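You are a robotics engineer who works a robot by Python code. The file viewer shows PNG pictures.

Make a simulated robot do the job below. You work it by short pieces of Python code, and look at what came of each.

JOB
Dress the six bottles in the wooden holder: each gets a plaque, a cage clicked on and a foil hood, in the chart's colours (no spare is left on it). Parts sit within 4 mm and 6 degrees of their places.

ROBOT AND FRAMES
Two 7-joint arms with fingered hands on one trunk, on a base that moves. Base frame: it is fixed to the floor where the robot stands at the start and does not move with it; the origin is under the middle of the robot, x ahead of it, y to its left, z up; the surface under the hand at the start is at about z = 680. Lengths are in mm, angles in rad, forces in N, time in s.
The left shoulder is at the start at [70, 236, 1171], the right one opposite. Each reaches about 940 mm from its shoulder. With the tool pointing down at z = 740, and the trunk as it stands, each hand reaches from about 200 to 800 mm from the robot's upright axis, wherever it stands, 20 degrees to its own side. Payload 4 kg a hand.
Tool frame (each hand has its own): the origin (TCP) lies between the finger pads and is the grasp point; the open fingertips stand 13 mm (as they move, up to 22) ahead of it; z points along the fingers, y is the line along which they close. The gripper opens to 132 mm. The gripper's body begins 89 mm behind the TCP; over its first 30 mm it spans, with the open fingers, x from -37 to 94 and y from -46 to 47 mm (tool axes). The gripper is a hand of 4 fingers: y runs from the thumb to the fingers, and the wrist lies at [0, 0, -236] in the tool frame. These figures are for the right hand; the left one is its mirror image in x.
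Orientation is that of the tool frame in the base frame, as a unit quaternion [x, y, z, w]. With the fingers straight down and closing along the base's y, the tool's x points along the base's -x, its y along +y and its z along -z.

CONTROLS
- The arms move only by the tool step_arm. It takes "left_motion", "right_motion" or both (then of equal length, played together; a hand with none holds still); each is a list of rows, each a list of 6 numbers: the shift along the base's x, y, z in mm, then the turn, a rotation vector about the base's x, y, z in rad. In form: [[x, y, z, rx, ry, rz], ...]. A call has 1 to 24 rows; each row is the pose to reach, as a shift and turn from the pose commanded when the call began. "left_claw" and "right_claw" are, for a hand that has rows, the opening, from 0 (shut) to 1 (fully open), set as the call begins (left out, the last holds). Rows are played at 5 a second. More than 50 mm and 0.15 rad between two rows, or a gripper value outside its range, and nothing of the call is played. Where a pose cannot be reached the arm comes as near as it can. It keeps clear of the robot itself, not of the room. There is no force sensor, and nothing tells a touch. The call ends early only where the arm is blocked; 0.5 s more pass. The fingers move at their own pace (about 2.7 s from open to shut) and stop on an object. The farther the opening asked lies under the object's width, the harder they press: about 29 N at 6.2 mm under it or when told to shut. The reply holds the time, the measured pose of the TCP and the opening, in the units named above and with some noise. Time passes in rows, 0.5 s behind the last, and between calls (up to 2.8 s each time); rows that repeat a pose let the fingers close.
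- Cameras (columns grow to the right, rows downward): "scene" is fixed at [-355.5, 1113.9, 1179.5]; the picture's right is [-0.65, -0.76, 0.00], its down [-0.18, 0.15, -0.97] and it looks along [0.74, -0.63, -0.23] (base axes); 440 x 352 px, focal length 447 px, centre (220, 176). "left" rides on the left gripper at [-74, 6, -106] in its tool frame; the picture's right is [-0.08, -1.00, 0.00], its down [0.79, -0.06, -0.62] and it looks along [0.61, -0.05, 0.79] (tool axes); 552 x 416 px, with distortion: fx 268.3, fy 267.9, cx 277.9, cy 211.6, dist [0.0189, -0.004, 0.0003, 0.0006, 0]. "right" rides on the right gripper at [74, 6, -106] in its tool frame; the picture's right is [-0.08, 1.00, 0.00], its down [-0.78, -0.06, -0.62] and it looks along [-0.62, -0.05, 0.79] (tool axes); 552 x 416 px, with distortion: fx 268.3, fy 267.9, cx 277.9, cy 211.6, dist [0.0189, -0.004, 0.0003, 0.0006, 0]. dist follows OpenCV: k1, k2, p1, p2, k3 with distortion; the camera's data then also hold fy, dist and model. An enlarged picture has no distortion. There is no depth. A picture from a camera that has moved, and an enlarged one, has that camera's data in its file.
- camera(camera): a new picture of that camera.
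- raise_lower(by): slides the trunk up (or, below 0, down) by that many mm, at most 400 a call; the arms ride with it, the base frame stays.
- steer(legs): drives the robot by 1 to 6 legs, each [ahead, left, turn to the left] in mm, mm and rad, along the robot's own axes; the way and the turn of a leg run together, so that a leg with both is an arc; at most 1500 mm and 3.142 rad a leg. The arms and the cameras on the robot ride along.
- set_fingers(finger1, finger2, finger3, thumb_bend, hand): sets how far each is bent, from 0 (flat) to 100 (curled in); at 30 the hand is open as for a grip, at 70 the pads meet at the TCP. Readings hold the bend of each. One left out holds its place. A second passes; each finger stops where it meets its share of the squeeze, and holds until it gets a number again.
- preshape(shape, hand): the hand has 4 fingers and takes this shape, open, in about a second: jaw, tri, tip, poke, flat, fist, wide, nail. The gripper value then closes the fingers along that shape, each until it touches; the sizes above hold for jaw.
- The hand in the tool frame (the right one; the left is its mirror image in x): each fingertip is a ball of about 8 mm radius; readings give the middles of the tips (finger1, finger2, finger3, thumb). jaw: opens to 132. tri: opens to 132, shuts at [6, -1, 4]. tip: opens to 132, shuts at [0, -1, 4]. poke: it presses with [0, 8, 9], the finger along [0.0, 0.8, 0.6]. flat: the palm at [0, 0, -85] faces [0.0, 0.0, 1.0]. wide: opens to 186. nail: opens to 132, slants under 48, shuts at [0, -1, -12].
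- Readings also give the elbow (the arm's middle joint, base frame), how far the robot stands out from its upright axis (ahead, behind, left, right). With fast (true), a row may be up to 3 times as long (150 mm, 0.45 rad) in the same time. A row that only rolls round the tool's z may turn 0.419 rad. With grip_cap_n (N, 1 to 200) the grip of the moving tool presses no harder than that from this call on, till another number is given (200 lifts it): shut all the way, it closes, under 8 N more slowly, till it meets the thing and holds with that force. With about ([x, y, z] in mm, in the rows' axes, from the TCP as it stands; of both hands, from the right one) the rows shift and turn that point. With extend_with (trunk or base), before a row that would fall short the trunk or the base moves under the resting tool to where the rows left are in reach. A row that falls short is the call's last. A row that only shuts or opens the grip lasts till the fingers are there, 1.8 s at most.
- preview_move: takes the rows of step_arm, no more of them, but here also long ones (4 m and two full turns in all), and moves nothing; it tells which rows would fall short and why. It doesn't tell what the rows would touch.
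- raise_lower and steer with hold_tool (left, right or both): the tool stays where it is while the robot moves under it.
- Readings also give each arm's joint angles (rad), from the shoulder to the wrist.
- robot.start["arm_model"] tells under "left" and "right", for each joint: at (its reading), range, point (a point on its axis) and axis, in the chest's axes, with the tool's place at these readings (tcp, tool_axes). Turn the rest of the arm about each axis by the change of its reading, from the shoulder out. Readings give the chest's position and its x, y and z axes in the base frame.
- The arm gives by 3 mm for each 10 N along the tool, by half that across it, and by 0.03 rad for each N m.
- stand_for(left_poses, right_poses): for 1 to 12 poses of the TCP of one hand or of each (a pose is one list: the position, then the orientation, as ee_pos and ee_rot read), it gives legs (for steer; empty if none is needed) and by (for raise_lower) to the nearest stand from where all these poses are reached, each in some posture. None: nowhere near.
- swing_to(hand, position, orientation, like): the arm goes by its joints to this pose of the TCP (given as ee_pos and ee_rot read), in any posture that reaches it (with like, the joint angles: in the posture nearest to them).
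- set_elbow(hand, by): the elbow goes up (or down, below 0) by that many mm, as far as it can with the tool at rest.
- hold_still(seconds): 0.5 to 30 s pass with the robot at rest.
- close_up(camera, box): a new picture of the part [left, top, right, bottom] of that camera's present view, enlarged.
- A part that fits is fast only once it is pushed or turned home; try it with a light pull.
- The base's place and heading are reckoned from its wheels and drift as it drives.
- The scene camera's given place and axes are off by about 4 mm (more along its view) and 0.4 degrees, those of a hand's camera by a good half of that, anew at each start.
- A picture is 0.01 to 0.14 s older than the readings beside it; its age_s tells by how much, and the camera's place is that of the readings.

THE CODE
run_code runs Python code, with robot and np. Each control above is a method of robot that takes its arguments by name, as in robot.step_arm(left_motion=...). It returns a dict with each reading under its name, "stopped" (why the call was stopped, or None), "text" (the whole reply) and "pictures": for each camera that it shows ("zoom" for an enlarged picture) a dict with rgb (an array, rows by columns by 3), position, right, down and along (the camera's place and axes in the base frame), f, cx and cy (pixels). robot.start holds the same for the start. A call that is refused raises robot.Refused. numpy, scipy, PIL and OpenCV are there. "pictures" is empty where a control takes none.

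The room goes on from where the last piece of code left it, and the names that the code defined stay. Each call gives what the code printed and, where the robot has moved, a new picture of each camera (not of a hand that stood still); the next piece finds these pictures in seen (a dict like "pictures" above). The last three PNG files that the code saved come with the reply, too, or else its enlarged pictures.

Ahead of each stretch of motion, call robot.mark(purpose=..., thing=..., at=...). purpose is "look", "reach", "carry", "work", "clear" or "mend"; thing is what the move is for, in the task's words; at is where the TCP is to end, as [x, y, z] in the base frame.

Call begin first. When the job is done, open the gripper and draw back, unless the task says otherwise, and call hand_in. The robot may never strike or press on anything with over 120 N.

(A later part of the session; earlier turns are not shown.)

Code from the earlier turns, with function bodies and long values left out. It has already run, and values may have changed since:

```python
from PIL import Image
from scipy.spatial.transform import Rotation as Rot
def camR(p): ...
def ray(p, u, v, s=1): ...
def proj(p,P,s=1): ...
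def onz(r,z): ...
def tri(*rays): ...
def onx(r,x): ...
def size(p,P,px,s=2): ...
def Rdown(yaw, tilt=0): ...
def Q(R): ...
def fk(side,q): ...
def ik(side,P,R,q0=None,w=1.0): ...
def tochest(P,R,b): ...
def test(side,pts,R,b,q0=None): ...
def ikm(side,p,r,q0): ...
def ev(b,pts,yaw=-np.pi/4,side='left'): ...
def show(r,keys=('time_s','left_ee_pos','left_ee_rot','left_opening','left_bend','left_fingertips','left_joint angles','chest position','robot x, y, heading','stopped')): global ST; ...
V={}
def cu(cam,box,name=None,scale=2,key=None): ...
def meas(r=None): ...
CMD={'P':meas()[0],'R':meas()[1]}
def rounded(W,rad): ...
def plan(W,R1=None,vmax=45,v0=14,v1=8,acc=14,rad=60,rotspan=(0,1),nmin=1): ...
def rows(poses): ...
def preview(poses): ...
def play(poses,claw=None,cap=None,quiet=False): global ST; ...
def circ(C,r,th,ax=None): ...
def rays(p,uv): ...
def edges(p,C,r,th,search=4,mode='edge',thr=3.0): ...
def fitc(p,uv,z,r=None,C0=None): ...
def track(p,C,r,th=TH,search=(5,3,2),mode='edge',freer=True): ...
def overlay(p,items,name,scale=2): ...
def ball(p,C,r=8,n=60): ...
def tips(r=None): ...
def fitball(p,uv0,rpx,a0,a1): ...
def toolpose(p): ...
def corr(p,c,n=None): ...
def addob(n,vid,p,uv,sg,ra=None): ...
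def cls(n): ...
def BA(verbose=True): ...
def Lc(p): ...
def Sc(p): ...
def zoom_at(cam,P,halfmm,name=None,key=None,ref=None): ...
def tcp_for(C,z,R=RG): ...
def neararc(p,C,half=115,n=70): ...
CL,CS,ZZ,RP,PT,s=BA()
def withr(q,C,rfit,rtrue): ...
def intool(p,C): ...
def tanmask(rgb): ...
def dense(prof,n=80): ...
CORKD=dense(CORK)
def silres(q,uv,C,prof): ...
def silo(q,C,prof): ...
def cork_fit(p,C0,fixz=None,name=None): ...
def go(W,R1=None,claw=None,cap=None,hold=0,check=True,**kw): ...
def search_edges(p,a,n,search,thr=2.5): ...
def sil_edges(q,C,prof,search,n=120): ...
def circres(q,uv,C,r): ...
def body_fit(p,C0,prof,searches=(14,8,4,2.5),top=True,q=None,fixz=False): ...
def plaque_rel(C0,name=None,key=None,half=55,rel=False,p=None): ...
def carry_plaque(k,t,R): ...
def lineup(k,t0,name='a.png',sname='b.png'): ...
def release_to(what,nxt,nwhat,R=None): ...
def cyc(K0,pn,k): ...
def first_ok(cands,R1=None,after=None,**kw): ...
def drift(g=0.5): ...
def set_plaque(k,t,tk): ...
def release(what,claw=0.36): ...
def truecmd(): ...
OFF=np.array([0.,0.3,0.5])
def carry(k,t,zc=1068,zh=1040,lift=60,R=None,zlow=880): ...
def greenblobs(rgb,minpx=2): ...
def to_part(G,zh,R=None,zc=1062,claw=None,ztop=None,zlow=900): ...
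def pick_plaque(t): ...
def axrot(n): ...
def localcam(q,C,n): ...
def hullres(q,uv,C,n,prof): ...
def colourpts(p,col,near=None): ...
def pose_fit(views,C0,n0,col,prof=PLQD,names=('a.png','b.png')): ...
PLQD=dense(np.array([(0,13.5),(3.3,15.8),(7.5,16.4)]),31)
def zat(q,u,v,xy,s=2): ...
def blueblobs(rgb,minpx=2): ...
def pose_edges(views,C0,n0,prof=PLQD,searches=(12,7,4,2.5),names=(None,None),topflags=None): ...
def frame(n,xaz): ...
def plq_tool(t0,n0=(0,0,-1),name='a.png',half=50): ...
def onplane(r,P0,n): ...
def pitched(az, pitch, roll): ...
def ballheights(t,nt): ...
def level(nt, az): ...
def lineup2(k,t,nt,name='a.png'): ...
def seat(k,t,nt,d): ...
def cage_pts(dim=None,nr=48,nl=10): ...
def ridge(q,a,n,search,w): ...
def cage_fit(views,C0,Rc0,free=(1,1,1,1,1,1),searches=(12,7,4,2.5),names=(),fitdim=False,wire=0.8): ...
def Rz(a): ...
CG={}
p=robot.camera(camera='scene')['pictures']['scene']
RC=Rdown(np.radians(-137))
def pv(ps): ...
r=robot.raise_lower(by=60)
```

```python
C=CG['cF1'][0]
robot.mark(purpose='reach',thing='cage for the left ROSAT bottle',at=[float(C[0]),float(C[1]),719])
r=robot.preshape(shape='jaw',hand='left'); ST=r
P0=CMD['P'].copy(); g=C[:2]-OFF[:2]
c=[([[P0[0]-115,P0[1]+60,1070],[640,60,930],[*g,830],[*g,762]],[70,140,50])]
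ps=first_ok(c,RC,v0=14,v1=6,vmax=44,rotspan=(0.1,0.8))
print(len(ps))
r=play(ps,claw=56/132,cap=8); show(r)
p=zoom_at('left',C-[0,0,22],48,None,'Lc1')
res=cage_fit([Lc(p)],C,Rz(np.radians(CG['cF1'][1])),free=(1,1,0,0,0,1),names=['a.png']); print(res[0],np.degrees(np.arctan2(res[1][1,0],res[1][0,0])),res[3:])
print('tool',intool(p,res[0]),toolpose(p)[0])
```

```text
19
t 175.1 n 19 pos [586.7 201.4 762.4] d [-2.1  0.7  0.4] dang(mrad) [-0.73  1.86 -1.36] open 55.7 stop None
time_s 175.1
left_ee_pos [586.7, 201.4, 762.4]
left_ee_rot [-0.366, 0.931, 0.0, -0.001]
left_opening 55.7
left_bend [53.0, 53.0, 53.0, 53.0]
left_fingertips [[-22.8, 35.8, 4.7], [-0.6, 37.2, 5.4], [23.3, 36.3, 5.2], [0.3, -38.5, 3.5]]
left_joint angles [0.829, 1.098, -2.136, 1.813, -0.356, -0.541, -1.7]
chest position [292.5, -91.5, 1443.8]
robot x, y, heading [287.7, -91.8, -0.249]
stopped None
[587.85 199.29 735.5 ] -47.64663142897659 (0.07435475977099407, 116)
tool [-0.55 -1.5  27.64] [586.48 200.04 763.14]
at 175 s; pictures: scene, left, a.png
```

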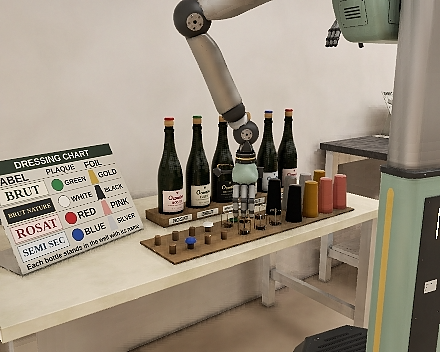

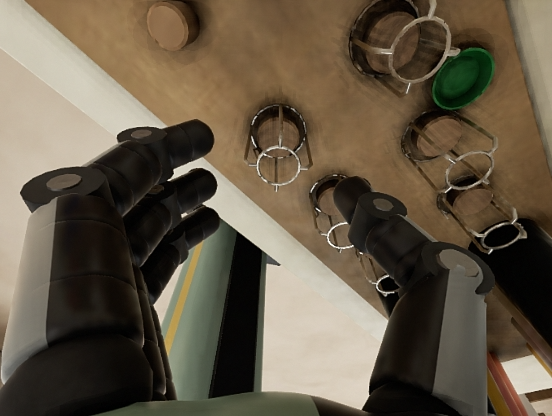

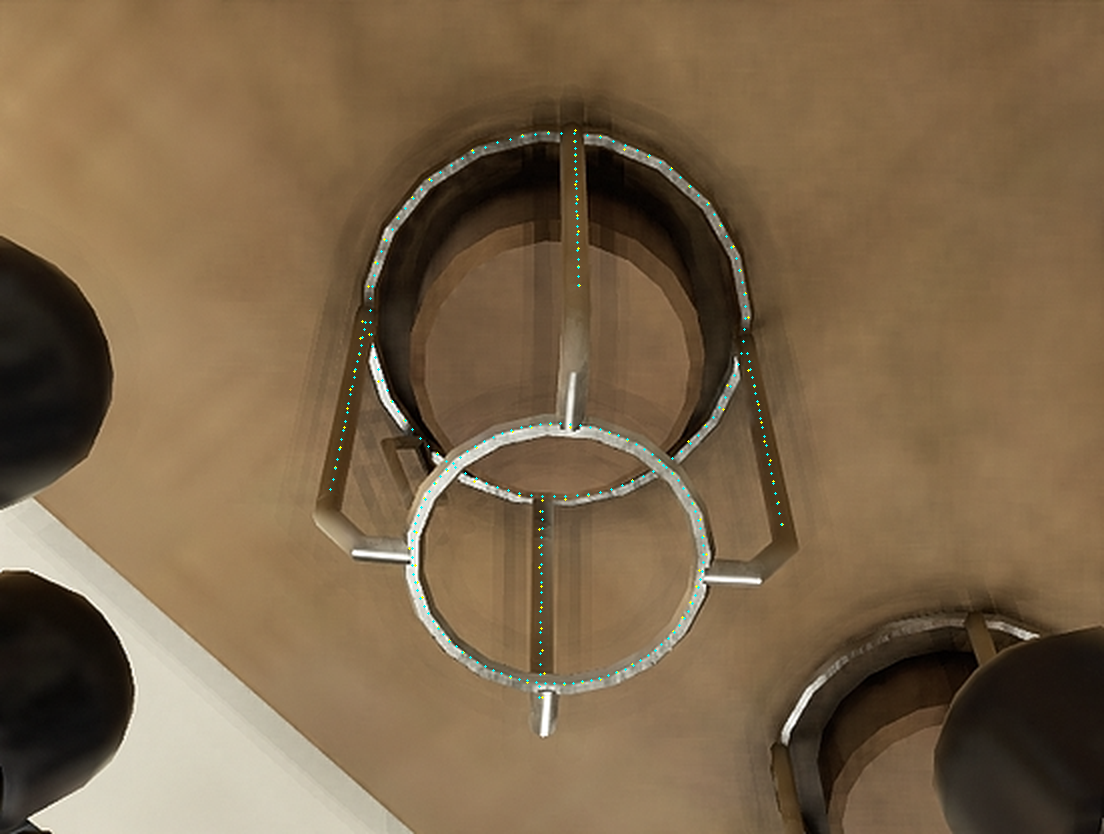

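```python
t=intool(p,res[0]); GC=np.array([0,-1.0,-11.5])
tgt=CMD['P']+CMD['R']@(t-GC); print(tgt)
go([tgt],v0=12,v1=4,acc=6,vmax=16)
r=play([(CMD['P'].copy(),CMD['R'].copy())]*1,claw=0,cap=8); show(r)
p=cu('left',[130,90,430,316],'b.png',key='Lc1g')
C1=res[0]; Rc1=res[1]
res2=cage_fit([Lc(p)],C1,Rc1,searches=(14,8,4,2.5),names=['a.png']); 
def cage_rel(p,res):
    P,R=toolpose(p); t=R.T@(res[0]-P); Rt=R.T@res[1]; return t,Rt
t,Rt=cage_rel(p,res2); print(res2[0],res2[3:],'tool',t,'axis',Rt[:,2],'legs',np.degrees(np.arctan2(Rt[1,0],Rt[0,0])))
```

```text
[589.54 200.71 722.86]
t 176.4 n 4 pos [590.2 198.3 722.8] d [ 0.66 -2.41 -0.06] dang(mrad) [-0.73  1.86 -1.36] open 55.7 stop None
t 177.9 n 1 pos [589.3 200.2 722.6] d [-0.24 -0.51 -0.26] dang(mrad) [-0.73  1.86 -1.36] open 30.1 stop None
time_s 177.9
left_ee_pos [589.3, 200.2, 722.6]
left_ee_rot [-0.366, 0.931, 0.0, -0.001]
left_opening 30.1
left_bend [64.0, 59.0, 64.0, 59.0]
left_fingertips [[-23.1, 17.6, 5.4], [0.3, 26.2, 6.4], [22.7, 18.0, 5.1], [0.0, -27.8, 4.0]]
left_joint angles [0.761, 1.002, -2.129, 1.665, -0.3, -0.492, -1.702]
chest position [292.5, -91.6, 1443.8]
robot x, y, heading [287.7, -91.8, -0.249]
stopped None
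[590.23 198.97 735.6 ] (0.12279305458532255, 94) tool [ -0.46  -0.17 -12.26] axis [-0.  0. -1.] legs -90.08759725085449
at 178 s; pictures: scene, left, b.png, a.png
```

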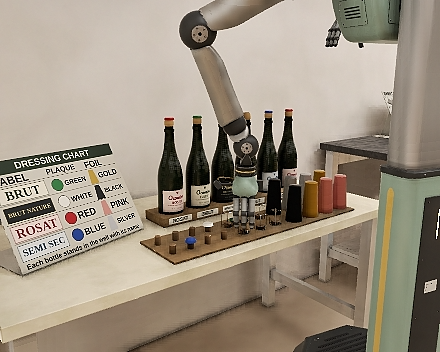

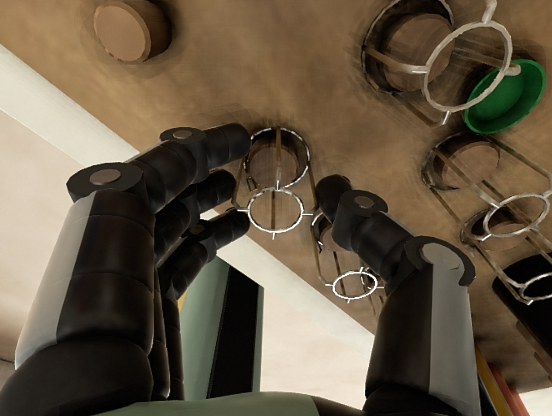

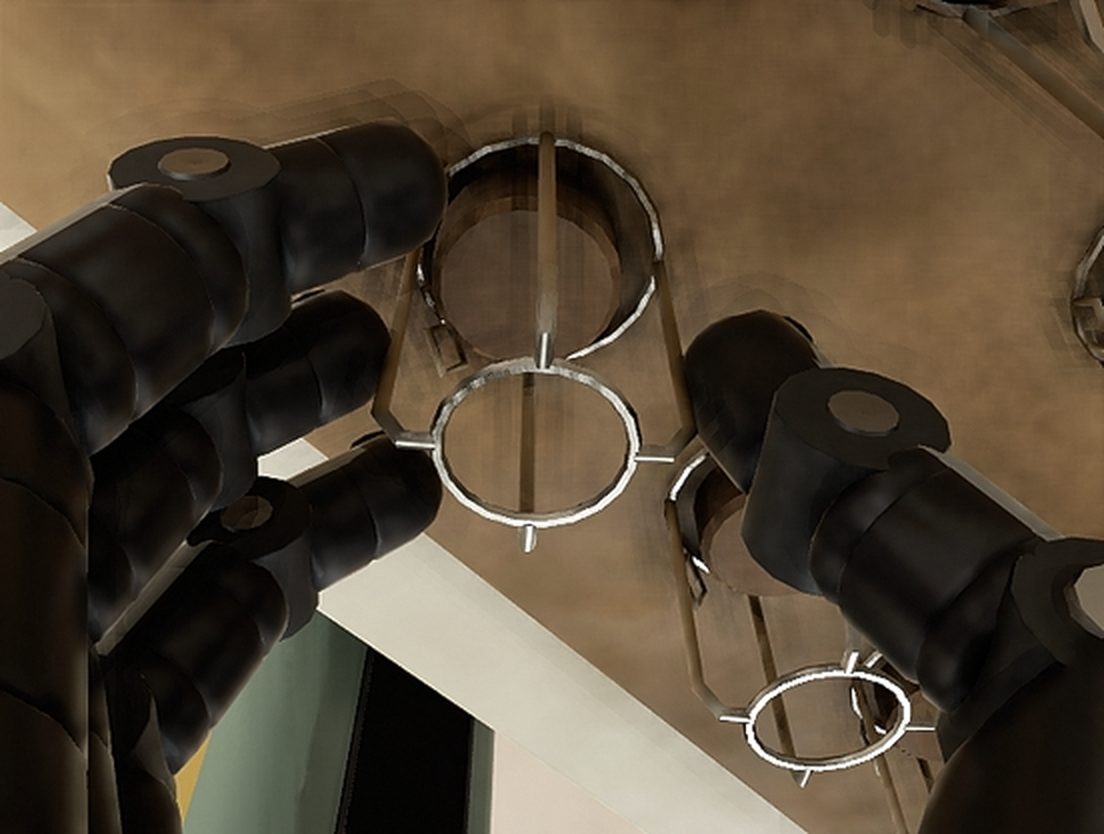

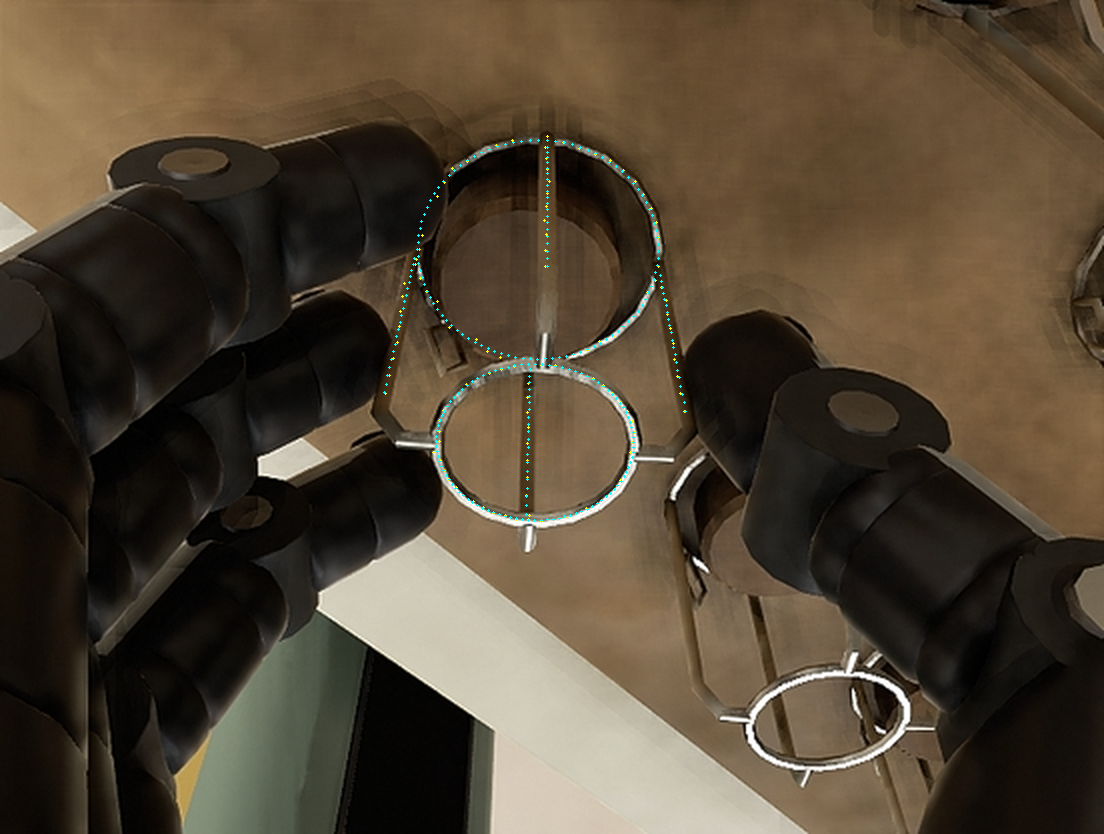

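```python
K=PT['k1']
robot.mark(purpose='carry',thing='cage for the left ROSAT bottle',at=[float(K[0]),float(K[1]),1018])
r=carry('k1',t,zc=1082,zh=1072,lift=70); show(r,('left_opening','left_fingertips'))
p=cu('left',[130,70,430,296],'b.png',key='Lc1h')
P,R=toolpose(p)
res3=cage_fit([Lc(p)],P+R@t,R@Rt,searches=(14,8,4,2.5),names=['a.png'])
t2,Rt2=cage_rel(p,res3); print(res3[0],res3[3:],'tool',t2,'axis',Rt2[:,2]*1000,'legs',np.degrees(np.arctan2(Rt2[1,0],Rt2[0,0])))
```

```text
t 182.0 n 16 pos [ 858.9  290.5 1070.1] d [ 0.75  0.69 -1.9 ] dang(mrad) [-0.73  1.86 -1.36] open 23.7 stop None
[1.463, 1.326, -1.62, 1.627, -1.417, -0.035, -1.848] [292.4, -91.3, 1446.5]
left_opening 23.7
left_fingertips [[-22.8, 7.9, 4.9], [-0.4, 25.4, 5.6], [22.1, 6.5, 5.3], [-0.2, -26.0, 3.0]]
[ 858.8   292.29 1084.88] (0.1085228394160591, 96) tool [ -1.32   0.77 -12.96] axis [  -2.73   26.47 -999.65] legs -87.54599352309071
at 182 s; pictures: scene, left, b.png, a.png
```

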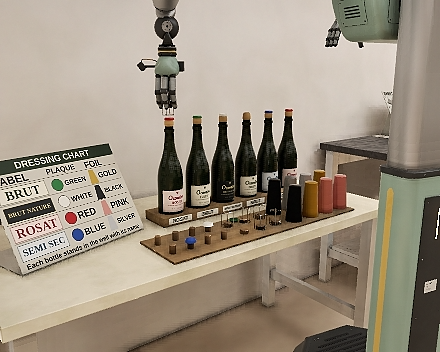

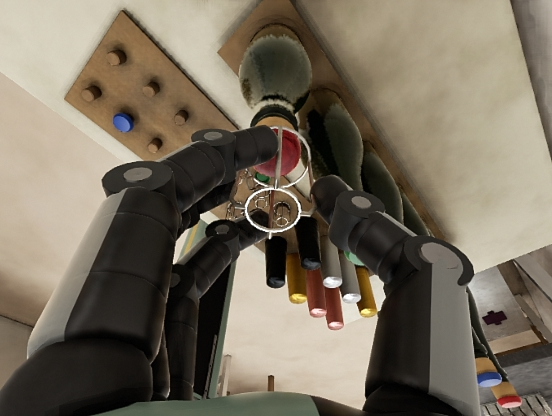

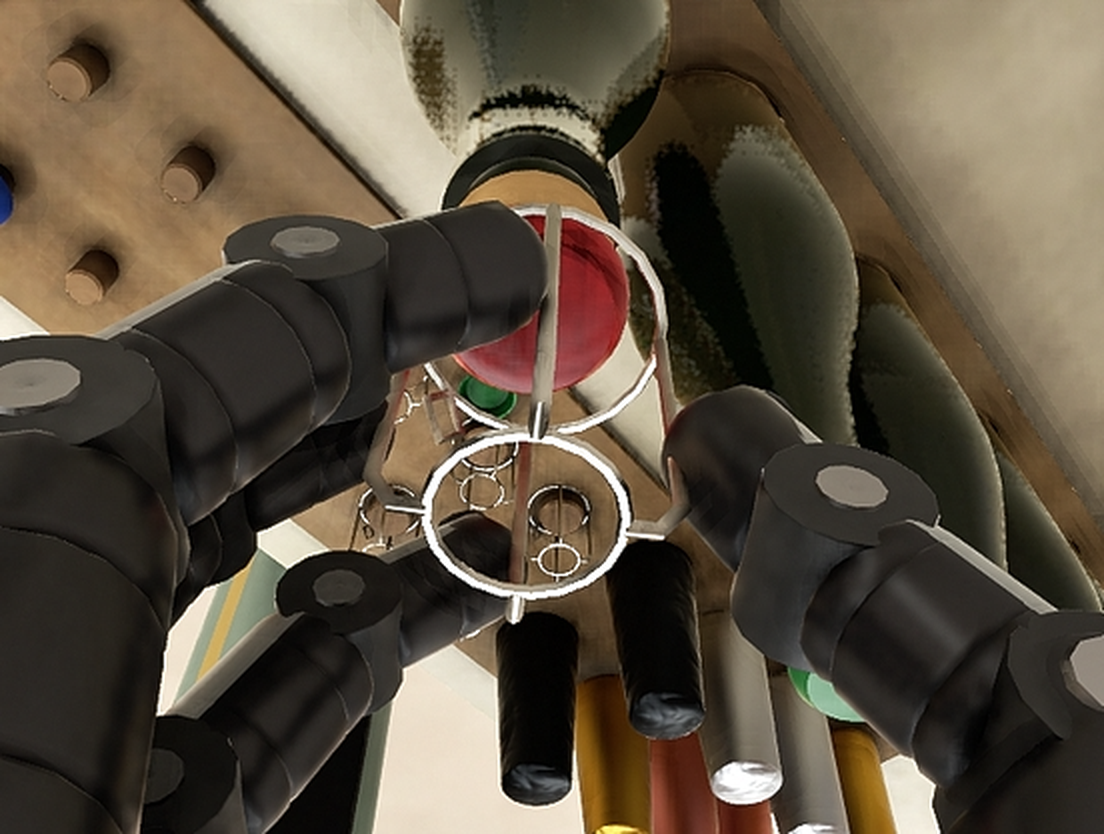

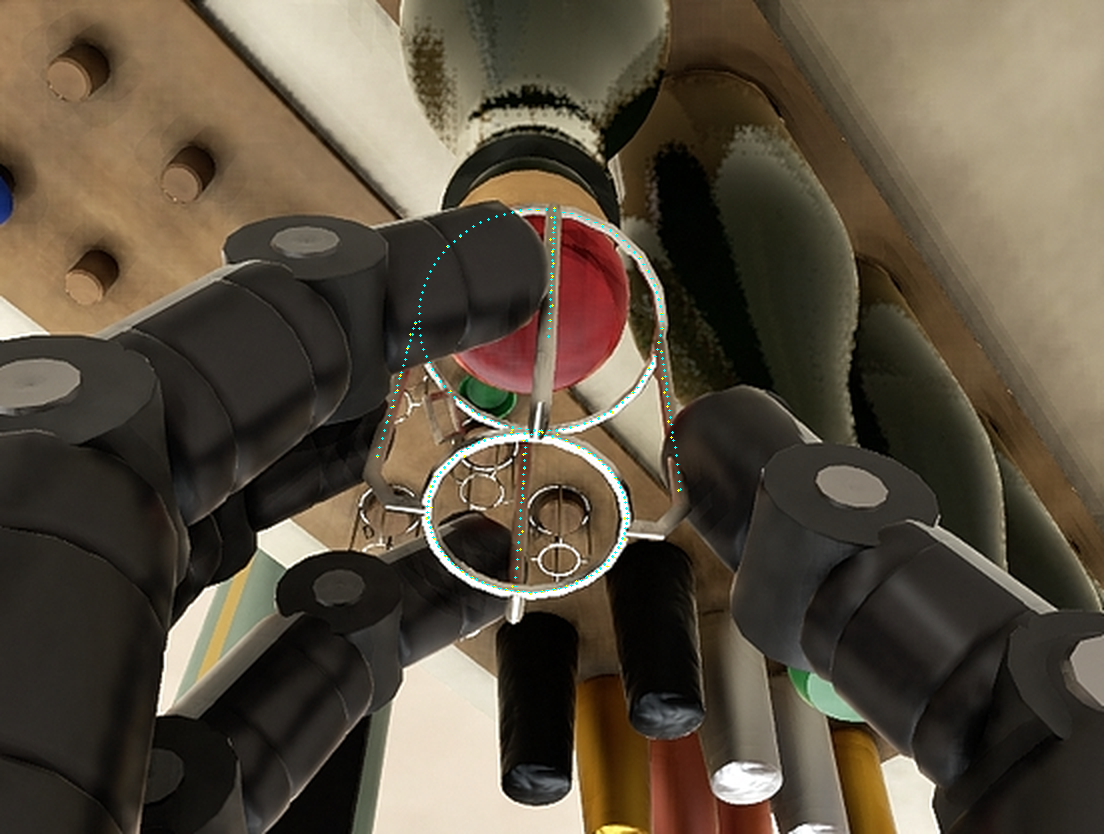

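```python
def cage_now(t0,Rt0,name='a.png',key=None,box=(170,70,390,236),searches=(12,7,4,2.5)):
    p=cu('left',box,None,key=key); P,R=toolpose(p)
    res=cage_fit([Lc(p)],P+R@t0,R@Rt0,searches=searches,names=[name])
    t,Rt=cage_rel(p,res); b=t-47.4*Rt[:,2]
    print('cage top',res[0],'e %.2f n %d'%res[3:],'tool',t,'bottom',b,'axis mrad',Rt[:2,2]*1000,'legs %.1f'%np.degrees(np.arctan2(Rt[1,0],Rt[0,0])))
    return p,t,Rt,res
p,t2,Rt2,res3=cage_now(t2,Rt2,None)
q=Lc(p)
for fz in (True,False):
    Cp,u,e=body_fit(p,K+[0,0,1.4],PLQD,fixz=fz); print('plaque',Cp,intool(p,Cp),e)
Cp,u,e=body_fit(p,K+[0,0,1.4],PLQD,fixz=True)
Ck,tk=cork_fit(p,K,fixz=1027)
overlay(p,[(u,(255,255,0)),(silo(q,Cp,PLQD),(0,255,255)),(silo(q,Ck,CORKD),(0,255,0))],'a.png')
s=zoom_at('scene',K+[0,0,20],45,'b.png')
```

```text
cage top [ 858.72  292.38 1084.79] e 0.10 n 93 tool [ -1.32   0.9  -12.87] bottom [-1.24 -0.43 34.52] axis mrad [-1.54 28.02] legs -87.0
plaque [ 856.15  289.9  1028.4 ] [ 2.07  0.79 43.54] 0.11774048749286692
plaque [ 861.64  296.06 1041.68] [-6.09  1.58 30.23] 0.20490958245980906
cork [ 854.12  290.87 1027.  ] tool [ 2.9   2.88 44.94] n 121 e 0.36
at 182 s; pictures: a.png, b.png
```

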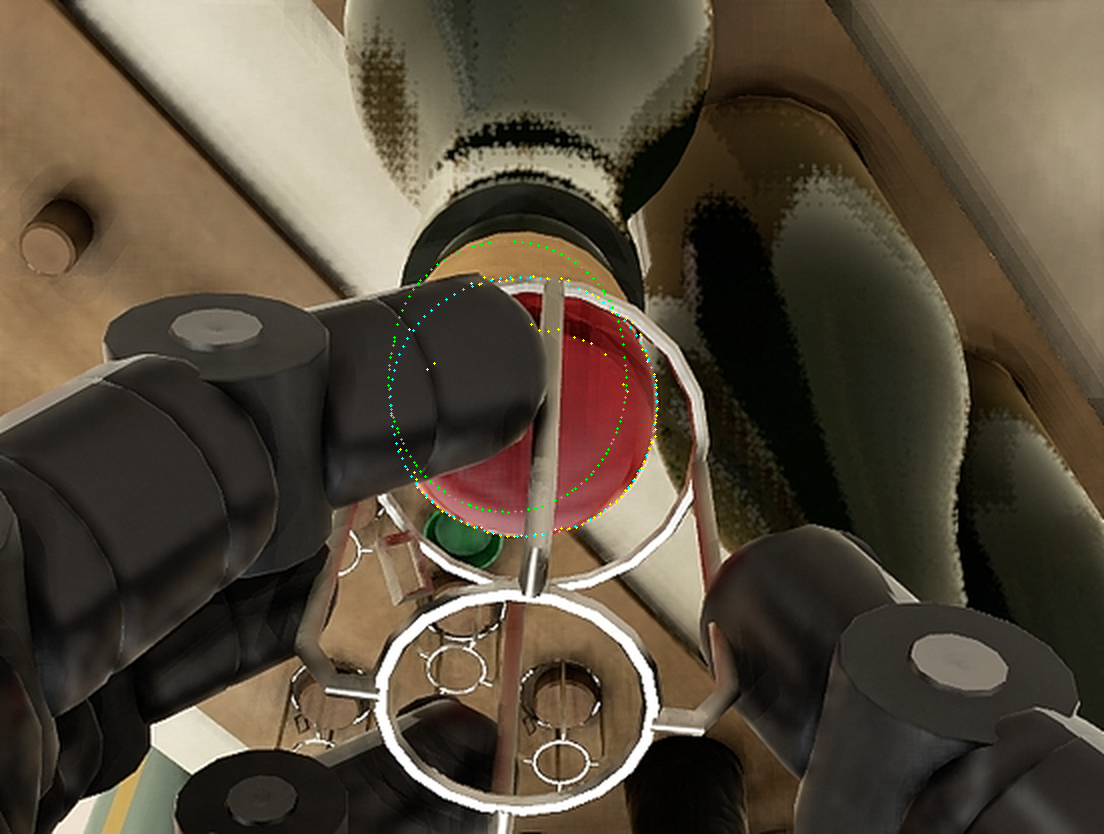

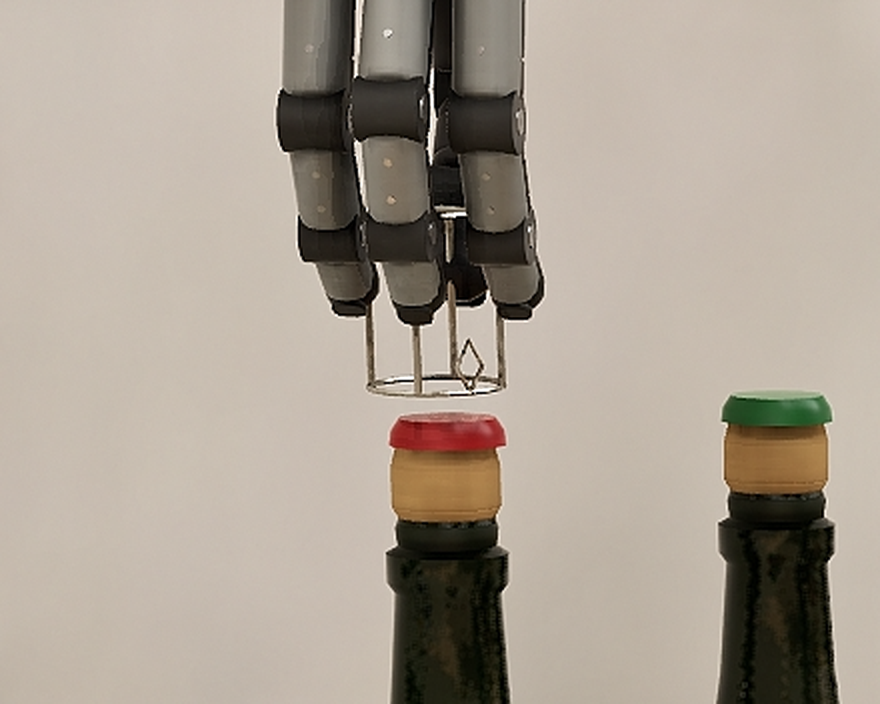

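```python
def upright(ax):
    a=CMD['R']@ax; v=np.cross(a,[0,0,1]); return Rot.from_rotvec(v).as_matrix()@CMD['R']
tp=np.array([1.8,0.8,43.5]); b=t2-47.4*Rt2[:,2]
Pp=CMD['P']+CMD['R']@tp; R1=upright(Rt2[:,2]); at=lambda g:Pp+[0,0,g]-R1@b
print(at(0),at(-46))
ps=[(at(g),R1) for g in (6,3,-1,-5,-10,-16,-22)]
play(ps)
p,t3,Rt3,res=cage_now(t2,Rt2,'a.png')
s=zoom_at('scene',K+[0,0,0],45,'b.png')
```

```text
[ 855.71  287.89 1063.01] [ 855.71  287.89 1017.01]
t 183.8 n 7 pos [ 856.9  287.8 1040.8] d [ 1.19 -0.09 -0.21] dang(mrad) [ 1.55 -0.27 -1.38] open 23.2 stop None
cage top [ 856.04  288.74 1053.1 ] e 0.09 n 87 tool [ -0.55   0.9  -12.17] bottom [-0.8  -0.59 35.21] axis mrad [ 5.21 31.55] legs -86.8
at 184 s; pictures: scene, left, a.png, b.png
```

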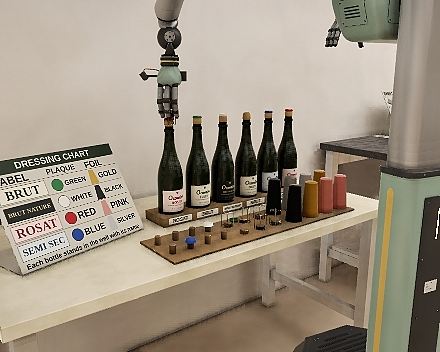

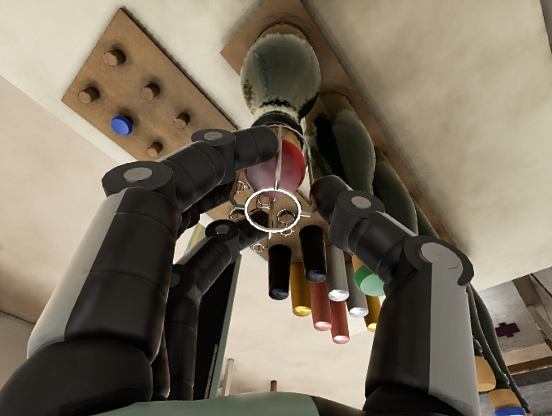

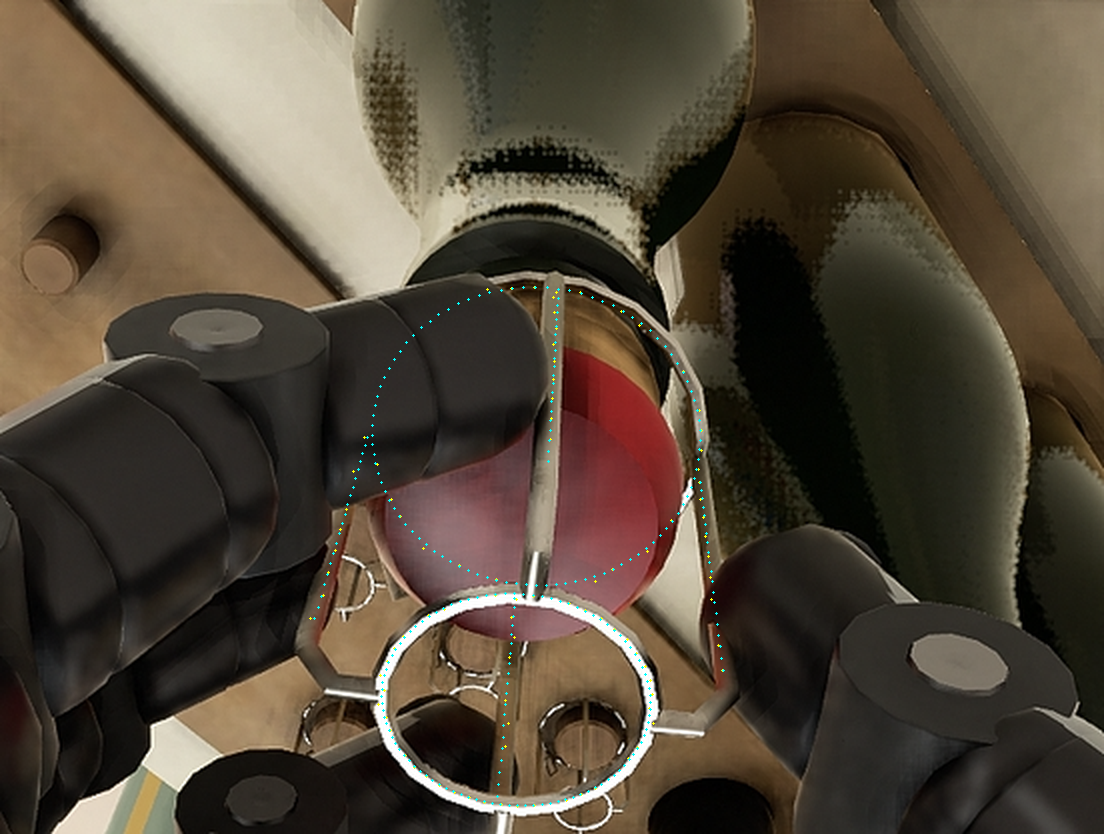

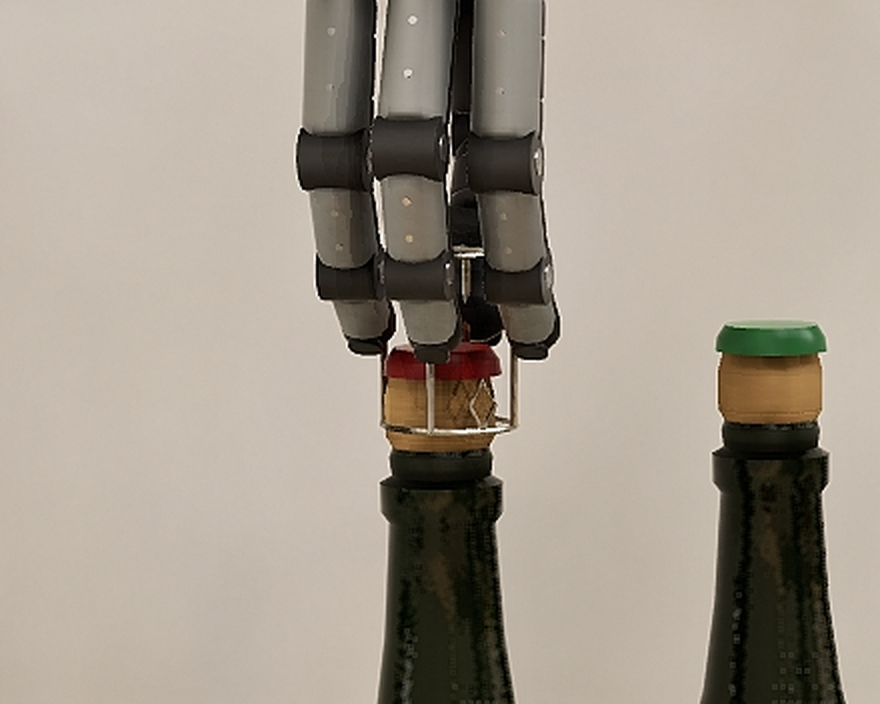

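```python
dx=-1.7*CMD['R'][:,0]; dx[2]=0
Pp=Pp+dx
ps=[(at(g),R1) for g in (-25,-29,-33,-37,-41,-44,-46)]
play(ps)
p,t3,Rt3,res=cage_now(t2,Rt2,'a.png')
s=zoom_at('scene',K+[0,0,-10],45,'b.png'); show(ST,('left_fingertips',))
```

```text
t 185.5 n 7 pos [ 856.7  287.7 1016.9] d [-0.25 -1.35 -0.11] dang(mrad) [ 1.55 -0.27 -1.38] open 23.1 stop None
cage top [ 855.83  288.27 1029.74] e 0.11 n 74 tool [  0.23   0.88 -11.08] bottom [ 1.87 -0.3  36.27] axis mrad [-34.57  24.85] legs -86.5
left_fingertips [[-22.8, 7.9, 4.9], [-0.4, 25.4, 5.6], [22.1, 6.5, 5.3], [-0.2, -26.0, 3.0]]
at 186 s; pictures: scene, left, a.png, b.png
```

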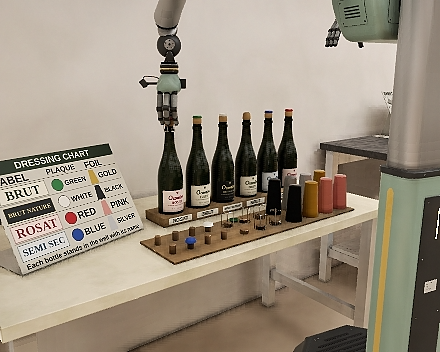

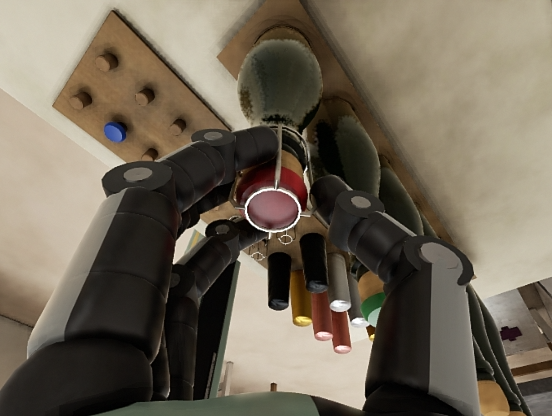

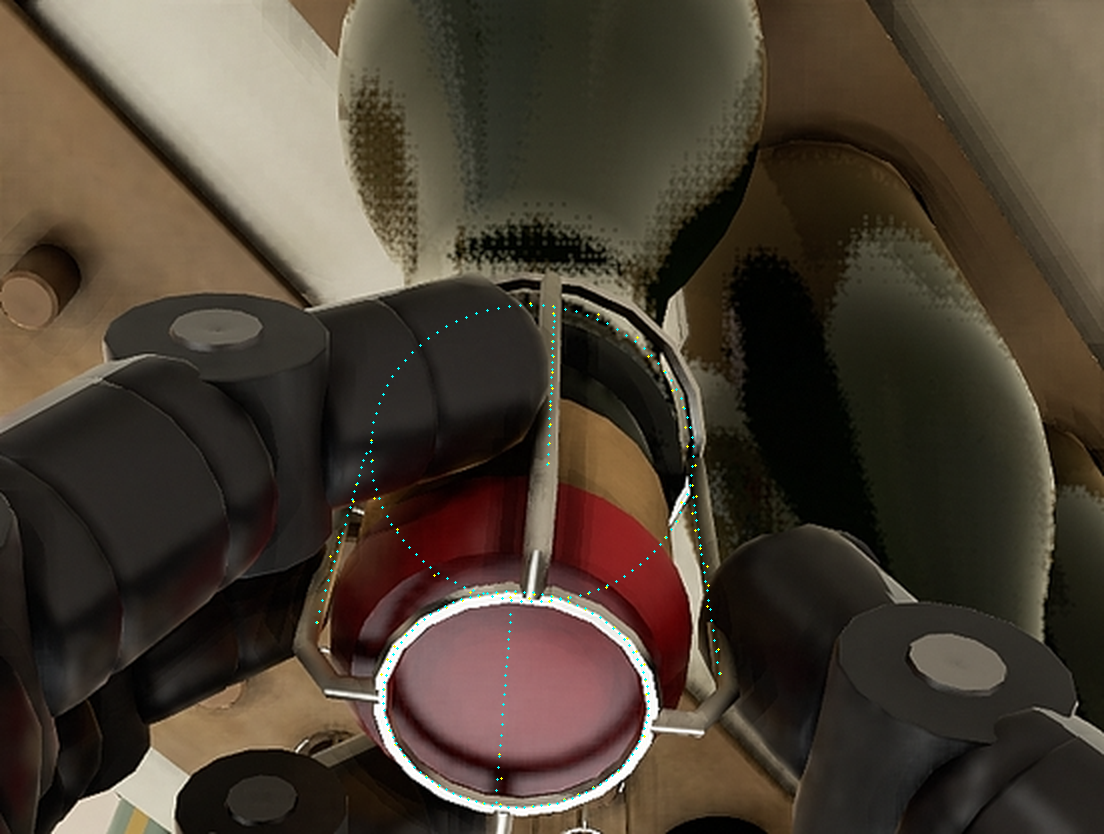

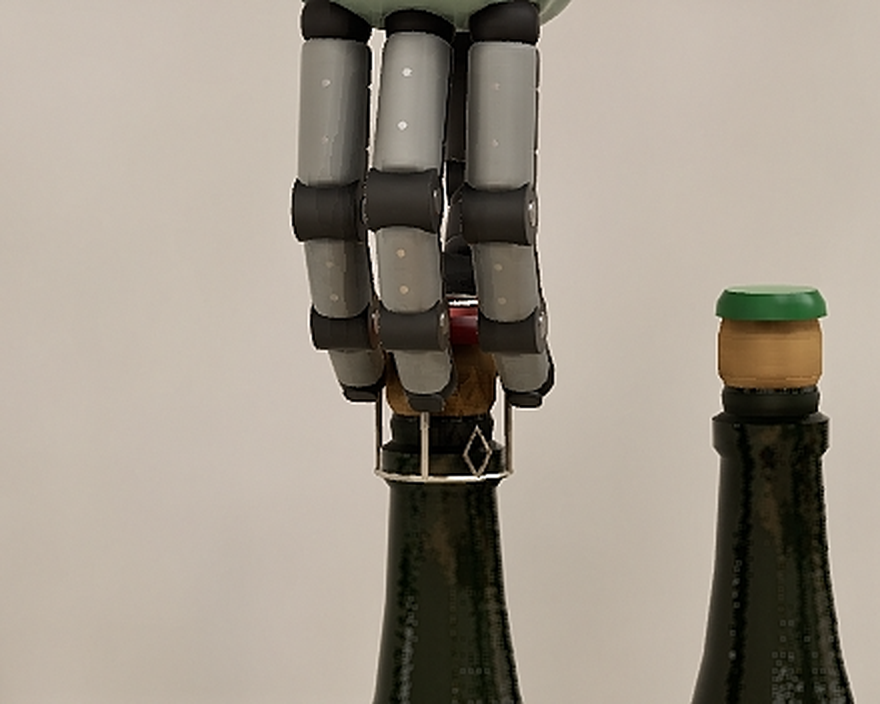

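```python
robot.mark(purpose='work',thing='click the cage onto the left ROSAT bottle',at=[float(x) for x in at(-54)])
ps=[(at(g),R1) for g in (-47,-49,-51,-53,-54)]
play(ps,claw=0,cap=16)
p=cu('left',(170,70,390,236),'a.png',key='Lc1p'); print(toolpose(p)[0],CMD['P'])
s=zoom_at('scene',K+[0,0,-10],45,'b.png'); show(ST,('left_fingertips',))
```

```text
t 186.7 n 5 pos [ 858.   288.  1014.4] d [ 1.05 -1.05  5.39] dang(mrad) [ 0.46 -2.88  1.2 ] open 15.1 stop None
[ 858.52  288.33 1014.54] [ 856.95  289.05 1009.01]
left_fingertips [[-22.8, 0.6, 2.8], [0.4, 22.8, 5.1], [23.3, -2.9, 1.6], [-0.1, -17.6, 1.1]]
at 187 s; pictures: scene, left, a.png, b.png
```

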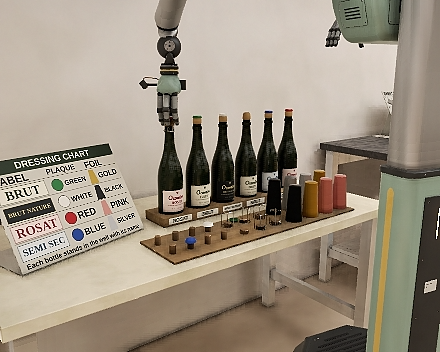

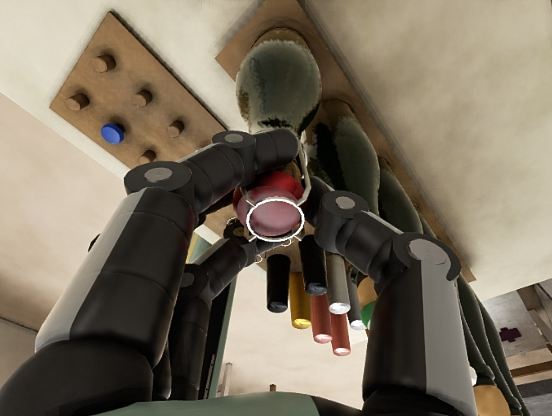

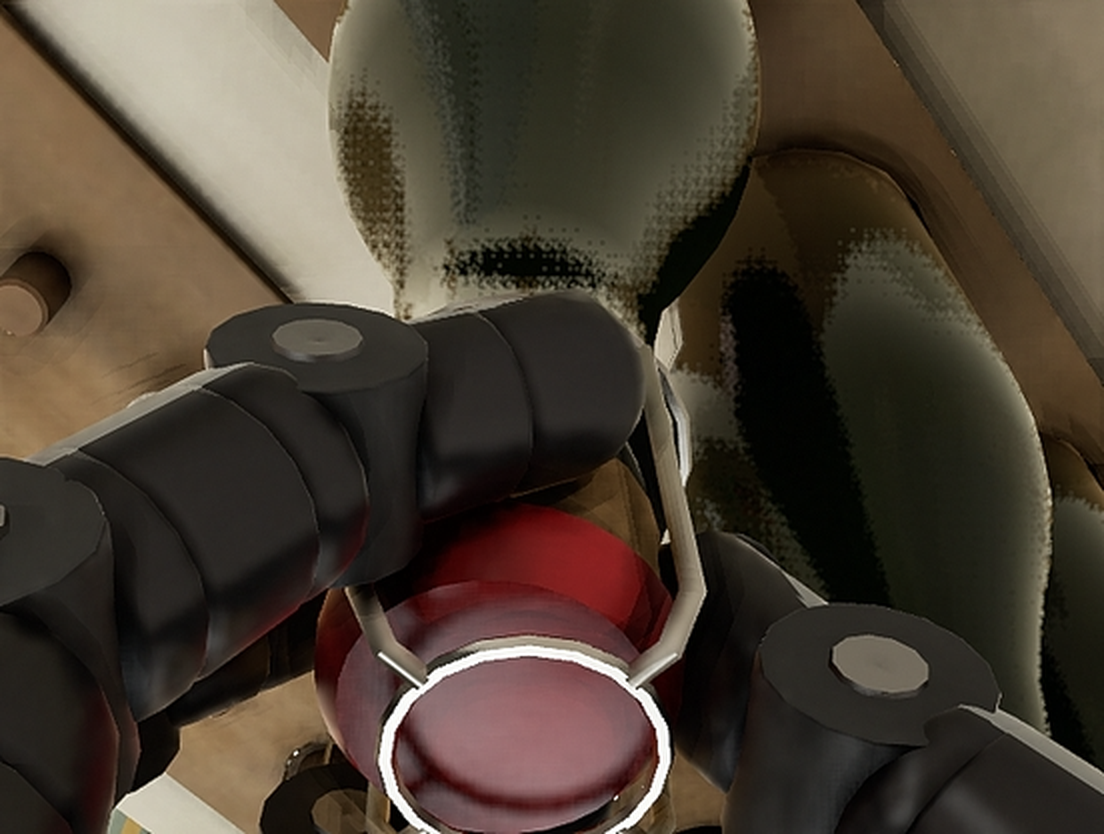

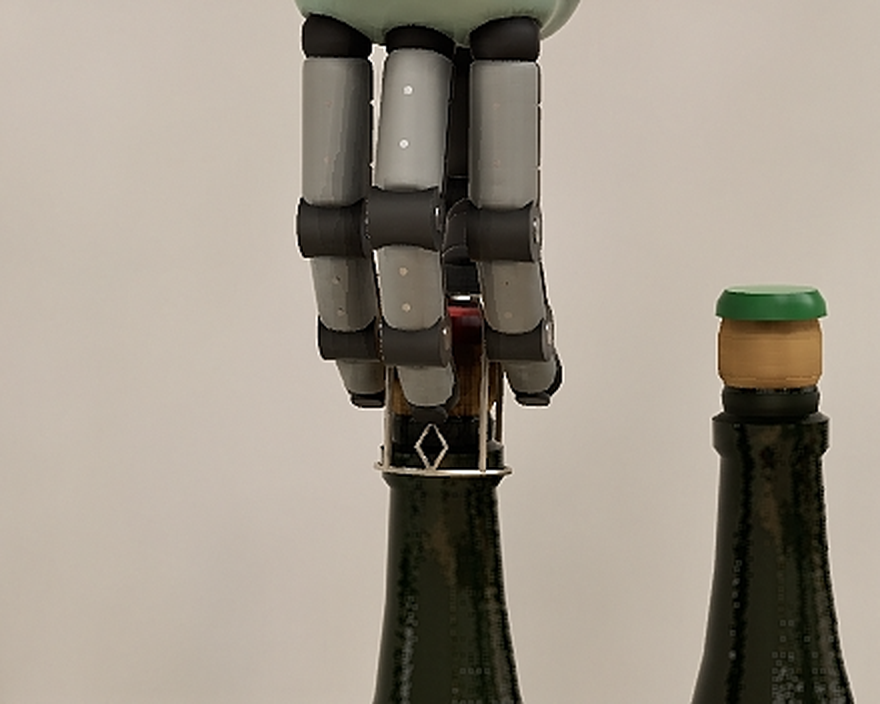

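```python
robot.mark(purpose='mend',thing='cage on the left ROSAT bottle',at=[float(x) for x in at(-48)])
play([(at(-49),R1),(at(-48),R1),(at(-48),R1)],claw=52/132,cap=8)
p=cu('left',(170,90,390,256),'a.png',key='Lc1q'); print(toolpose(p)[0],CMD['P'])
s=zoom_at('scene',K+[0,0,-10],45,'b.png'); show(ST,('left_fingertips',))
```

```text
t 187.9 n 3 pos [ 858.2  288.6 1015.4] d [ 1.25 -0.45  0.39] dang(mrad) [ 1.58 -0.26 -0.64] open 32.8 stop None
[ 857.18  287.53 1015.5 ] [ 856.95  289.05 1015.01]
left_fingertips [[-23.1, 12.1, 3.6], [-0.6, 33.2, 4.9], [23.3, 11.1, 3.4], [-0.2, -28.2, 2.8]]
at 188 s; pictures: scene, left, a.png, b.png
```

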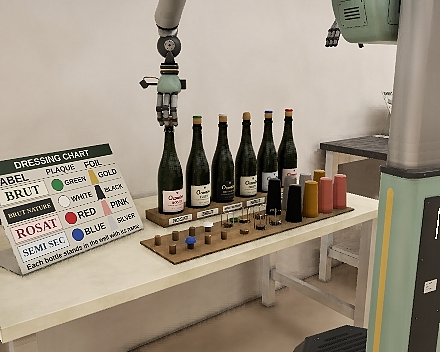

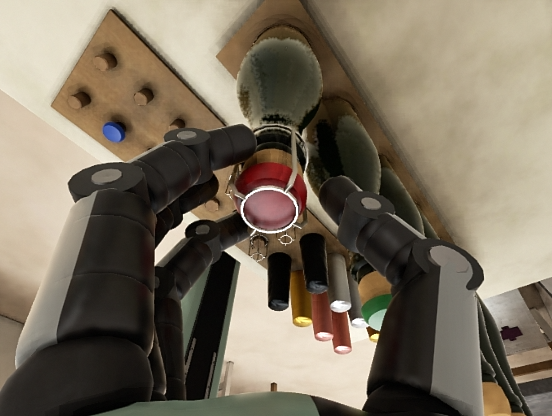

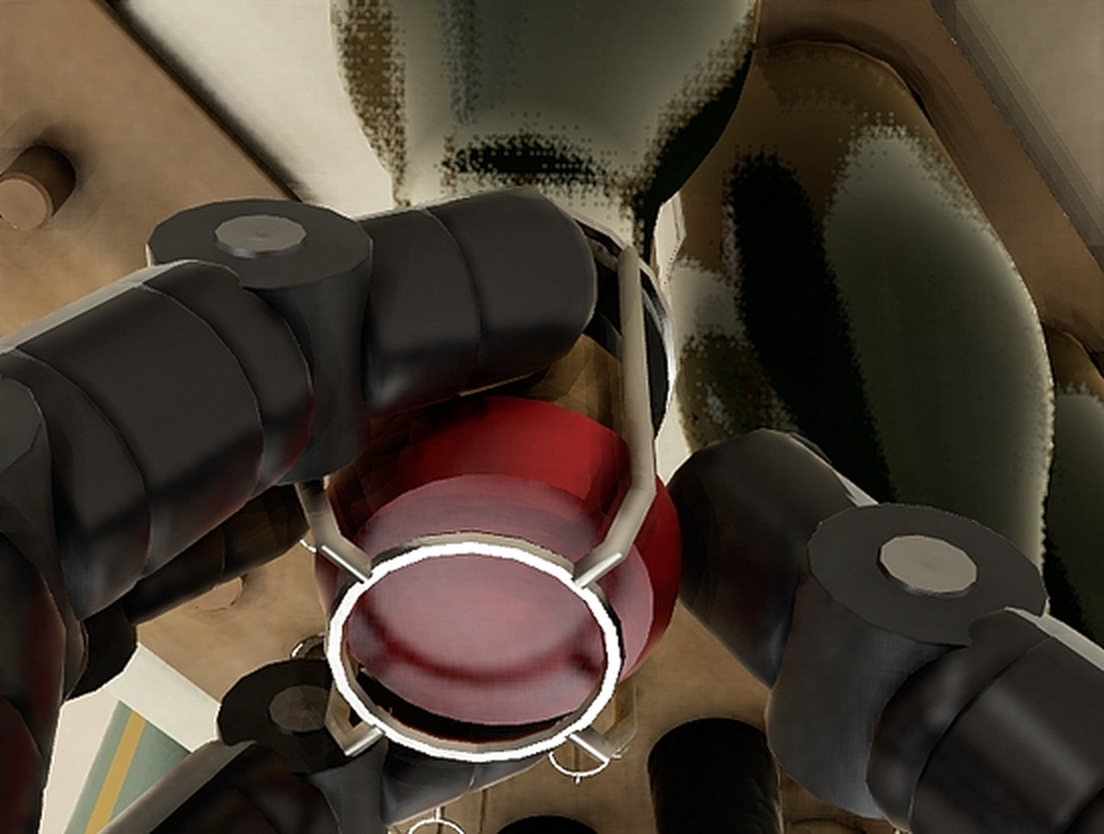

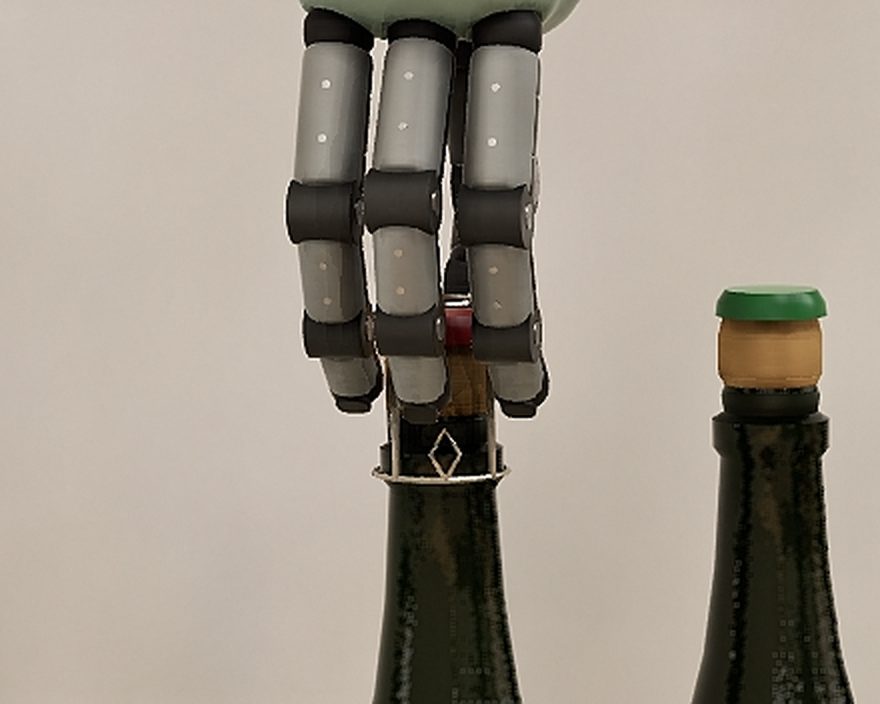

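```python
Kc=np.r_[at(0)[:2],0]+R1@np.r_[b[:2],0]*[1,1,0]   # command-frame axis of the cork
print(Kc, at(0))
Pt=np.r_[Kc[:2]-(RC@np.array([0,-1,0]))[:2],1052]
P0=CMD['P'].copy()
ps=[(P0,R1),(P0+[0,0,5],R1),(P0+[0,0,16],R1),(np.r_[Pt[:2],1044],RC),(Pt,RC)]
play(ps); show(ST,('left_fingertips',))
p=cu('left',(170,70,390,236),'a.png',key='Lc1r'); print(toolpose(p)[0],CMD['P'])
s=zoom_at('scene',K+[0,0,-10],45,'b.png',key='Sc1r')
```

```text
[858.15 289.59   0.  ] [ 856.95  289.05 1063.01]
t 190.3 n 5 pos [ 856.4  290.8 1051.7] d [-1.07  0.48 -0.3 ] dang(mrad) [ 4.45 -0.39 -3.22] open 53.2 stop None
left_fingertips [[-21.5, 34.7, 5.0], [0.5, 33.4, 4.9], [22.8, 32.6, 4.9], [0.2, -36.1, 4.2]]
[ 855.62  289.04 1053.57] [ 857.47  290.32 1052.  ]
at 190 s; pictures: scene, left, a.png, b.png
```

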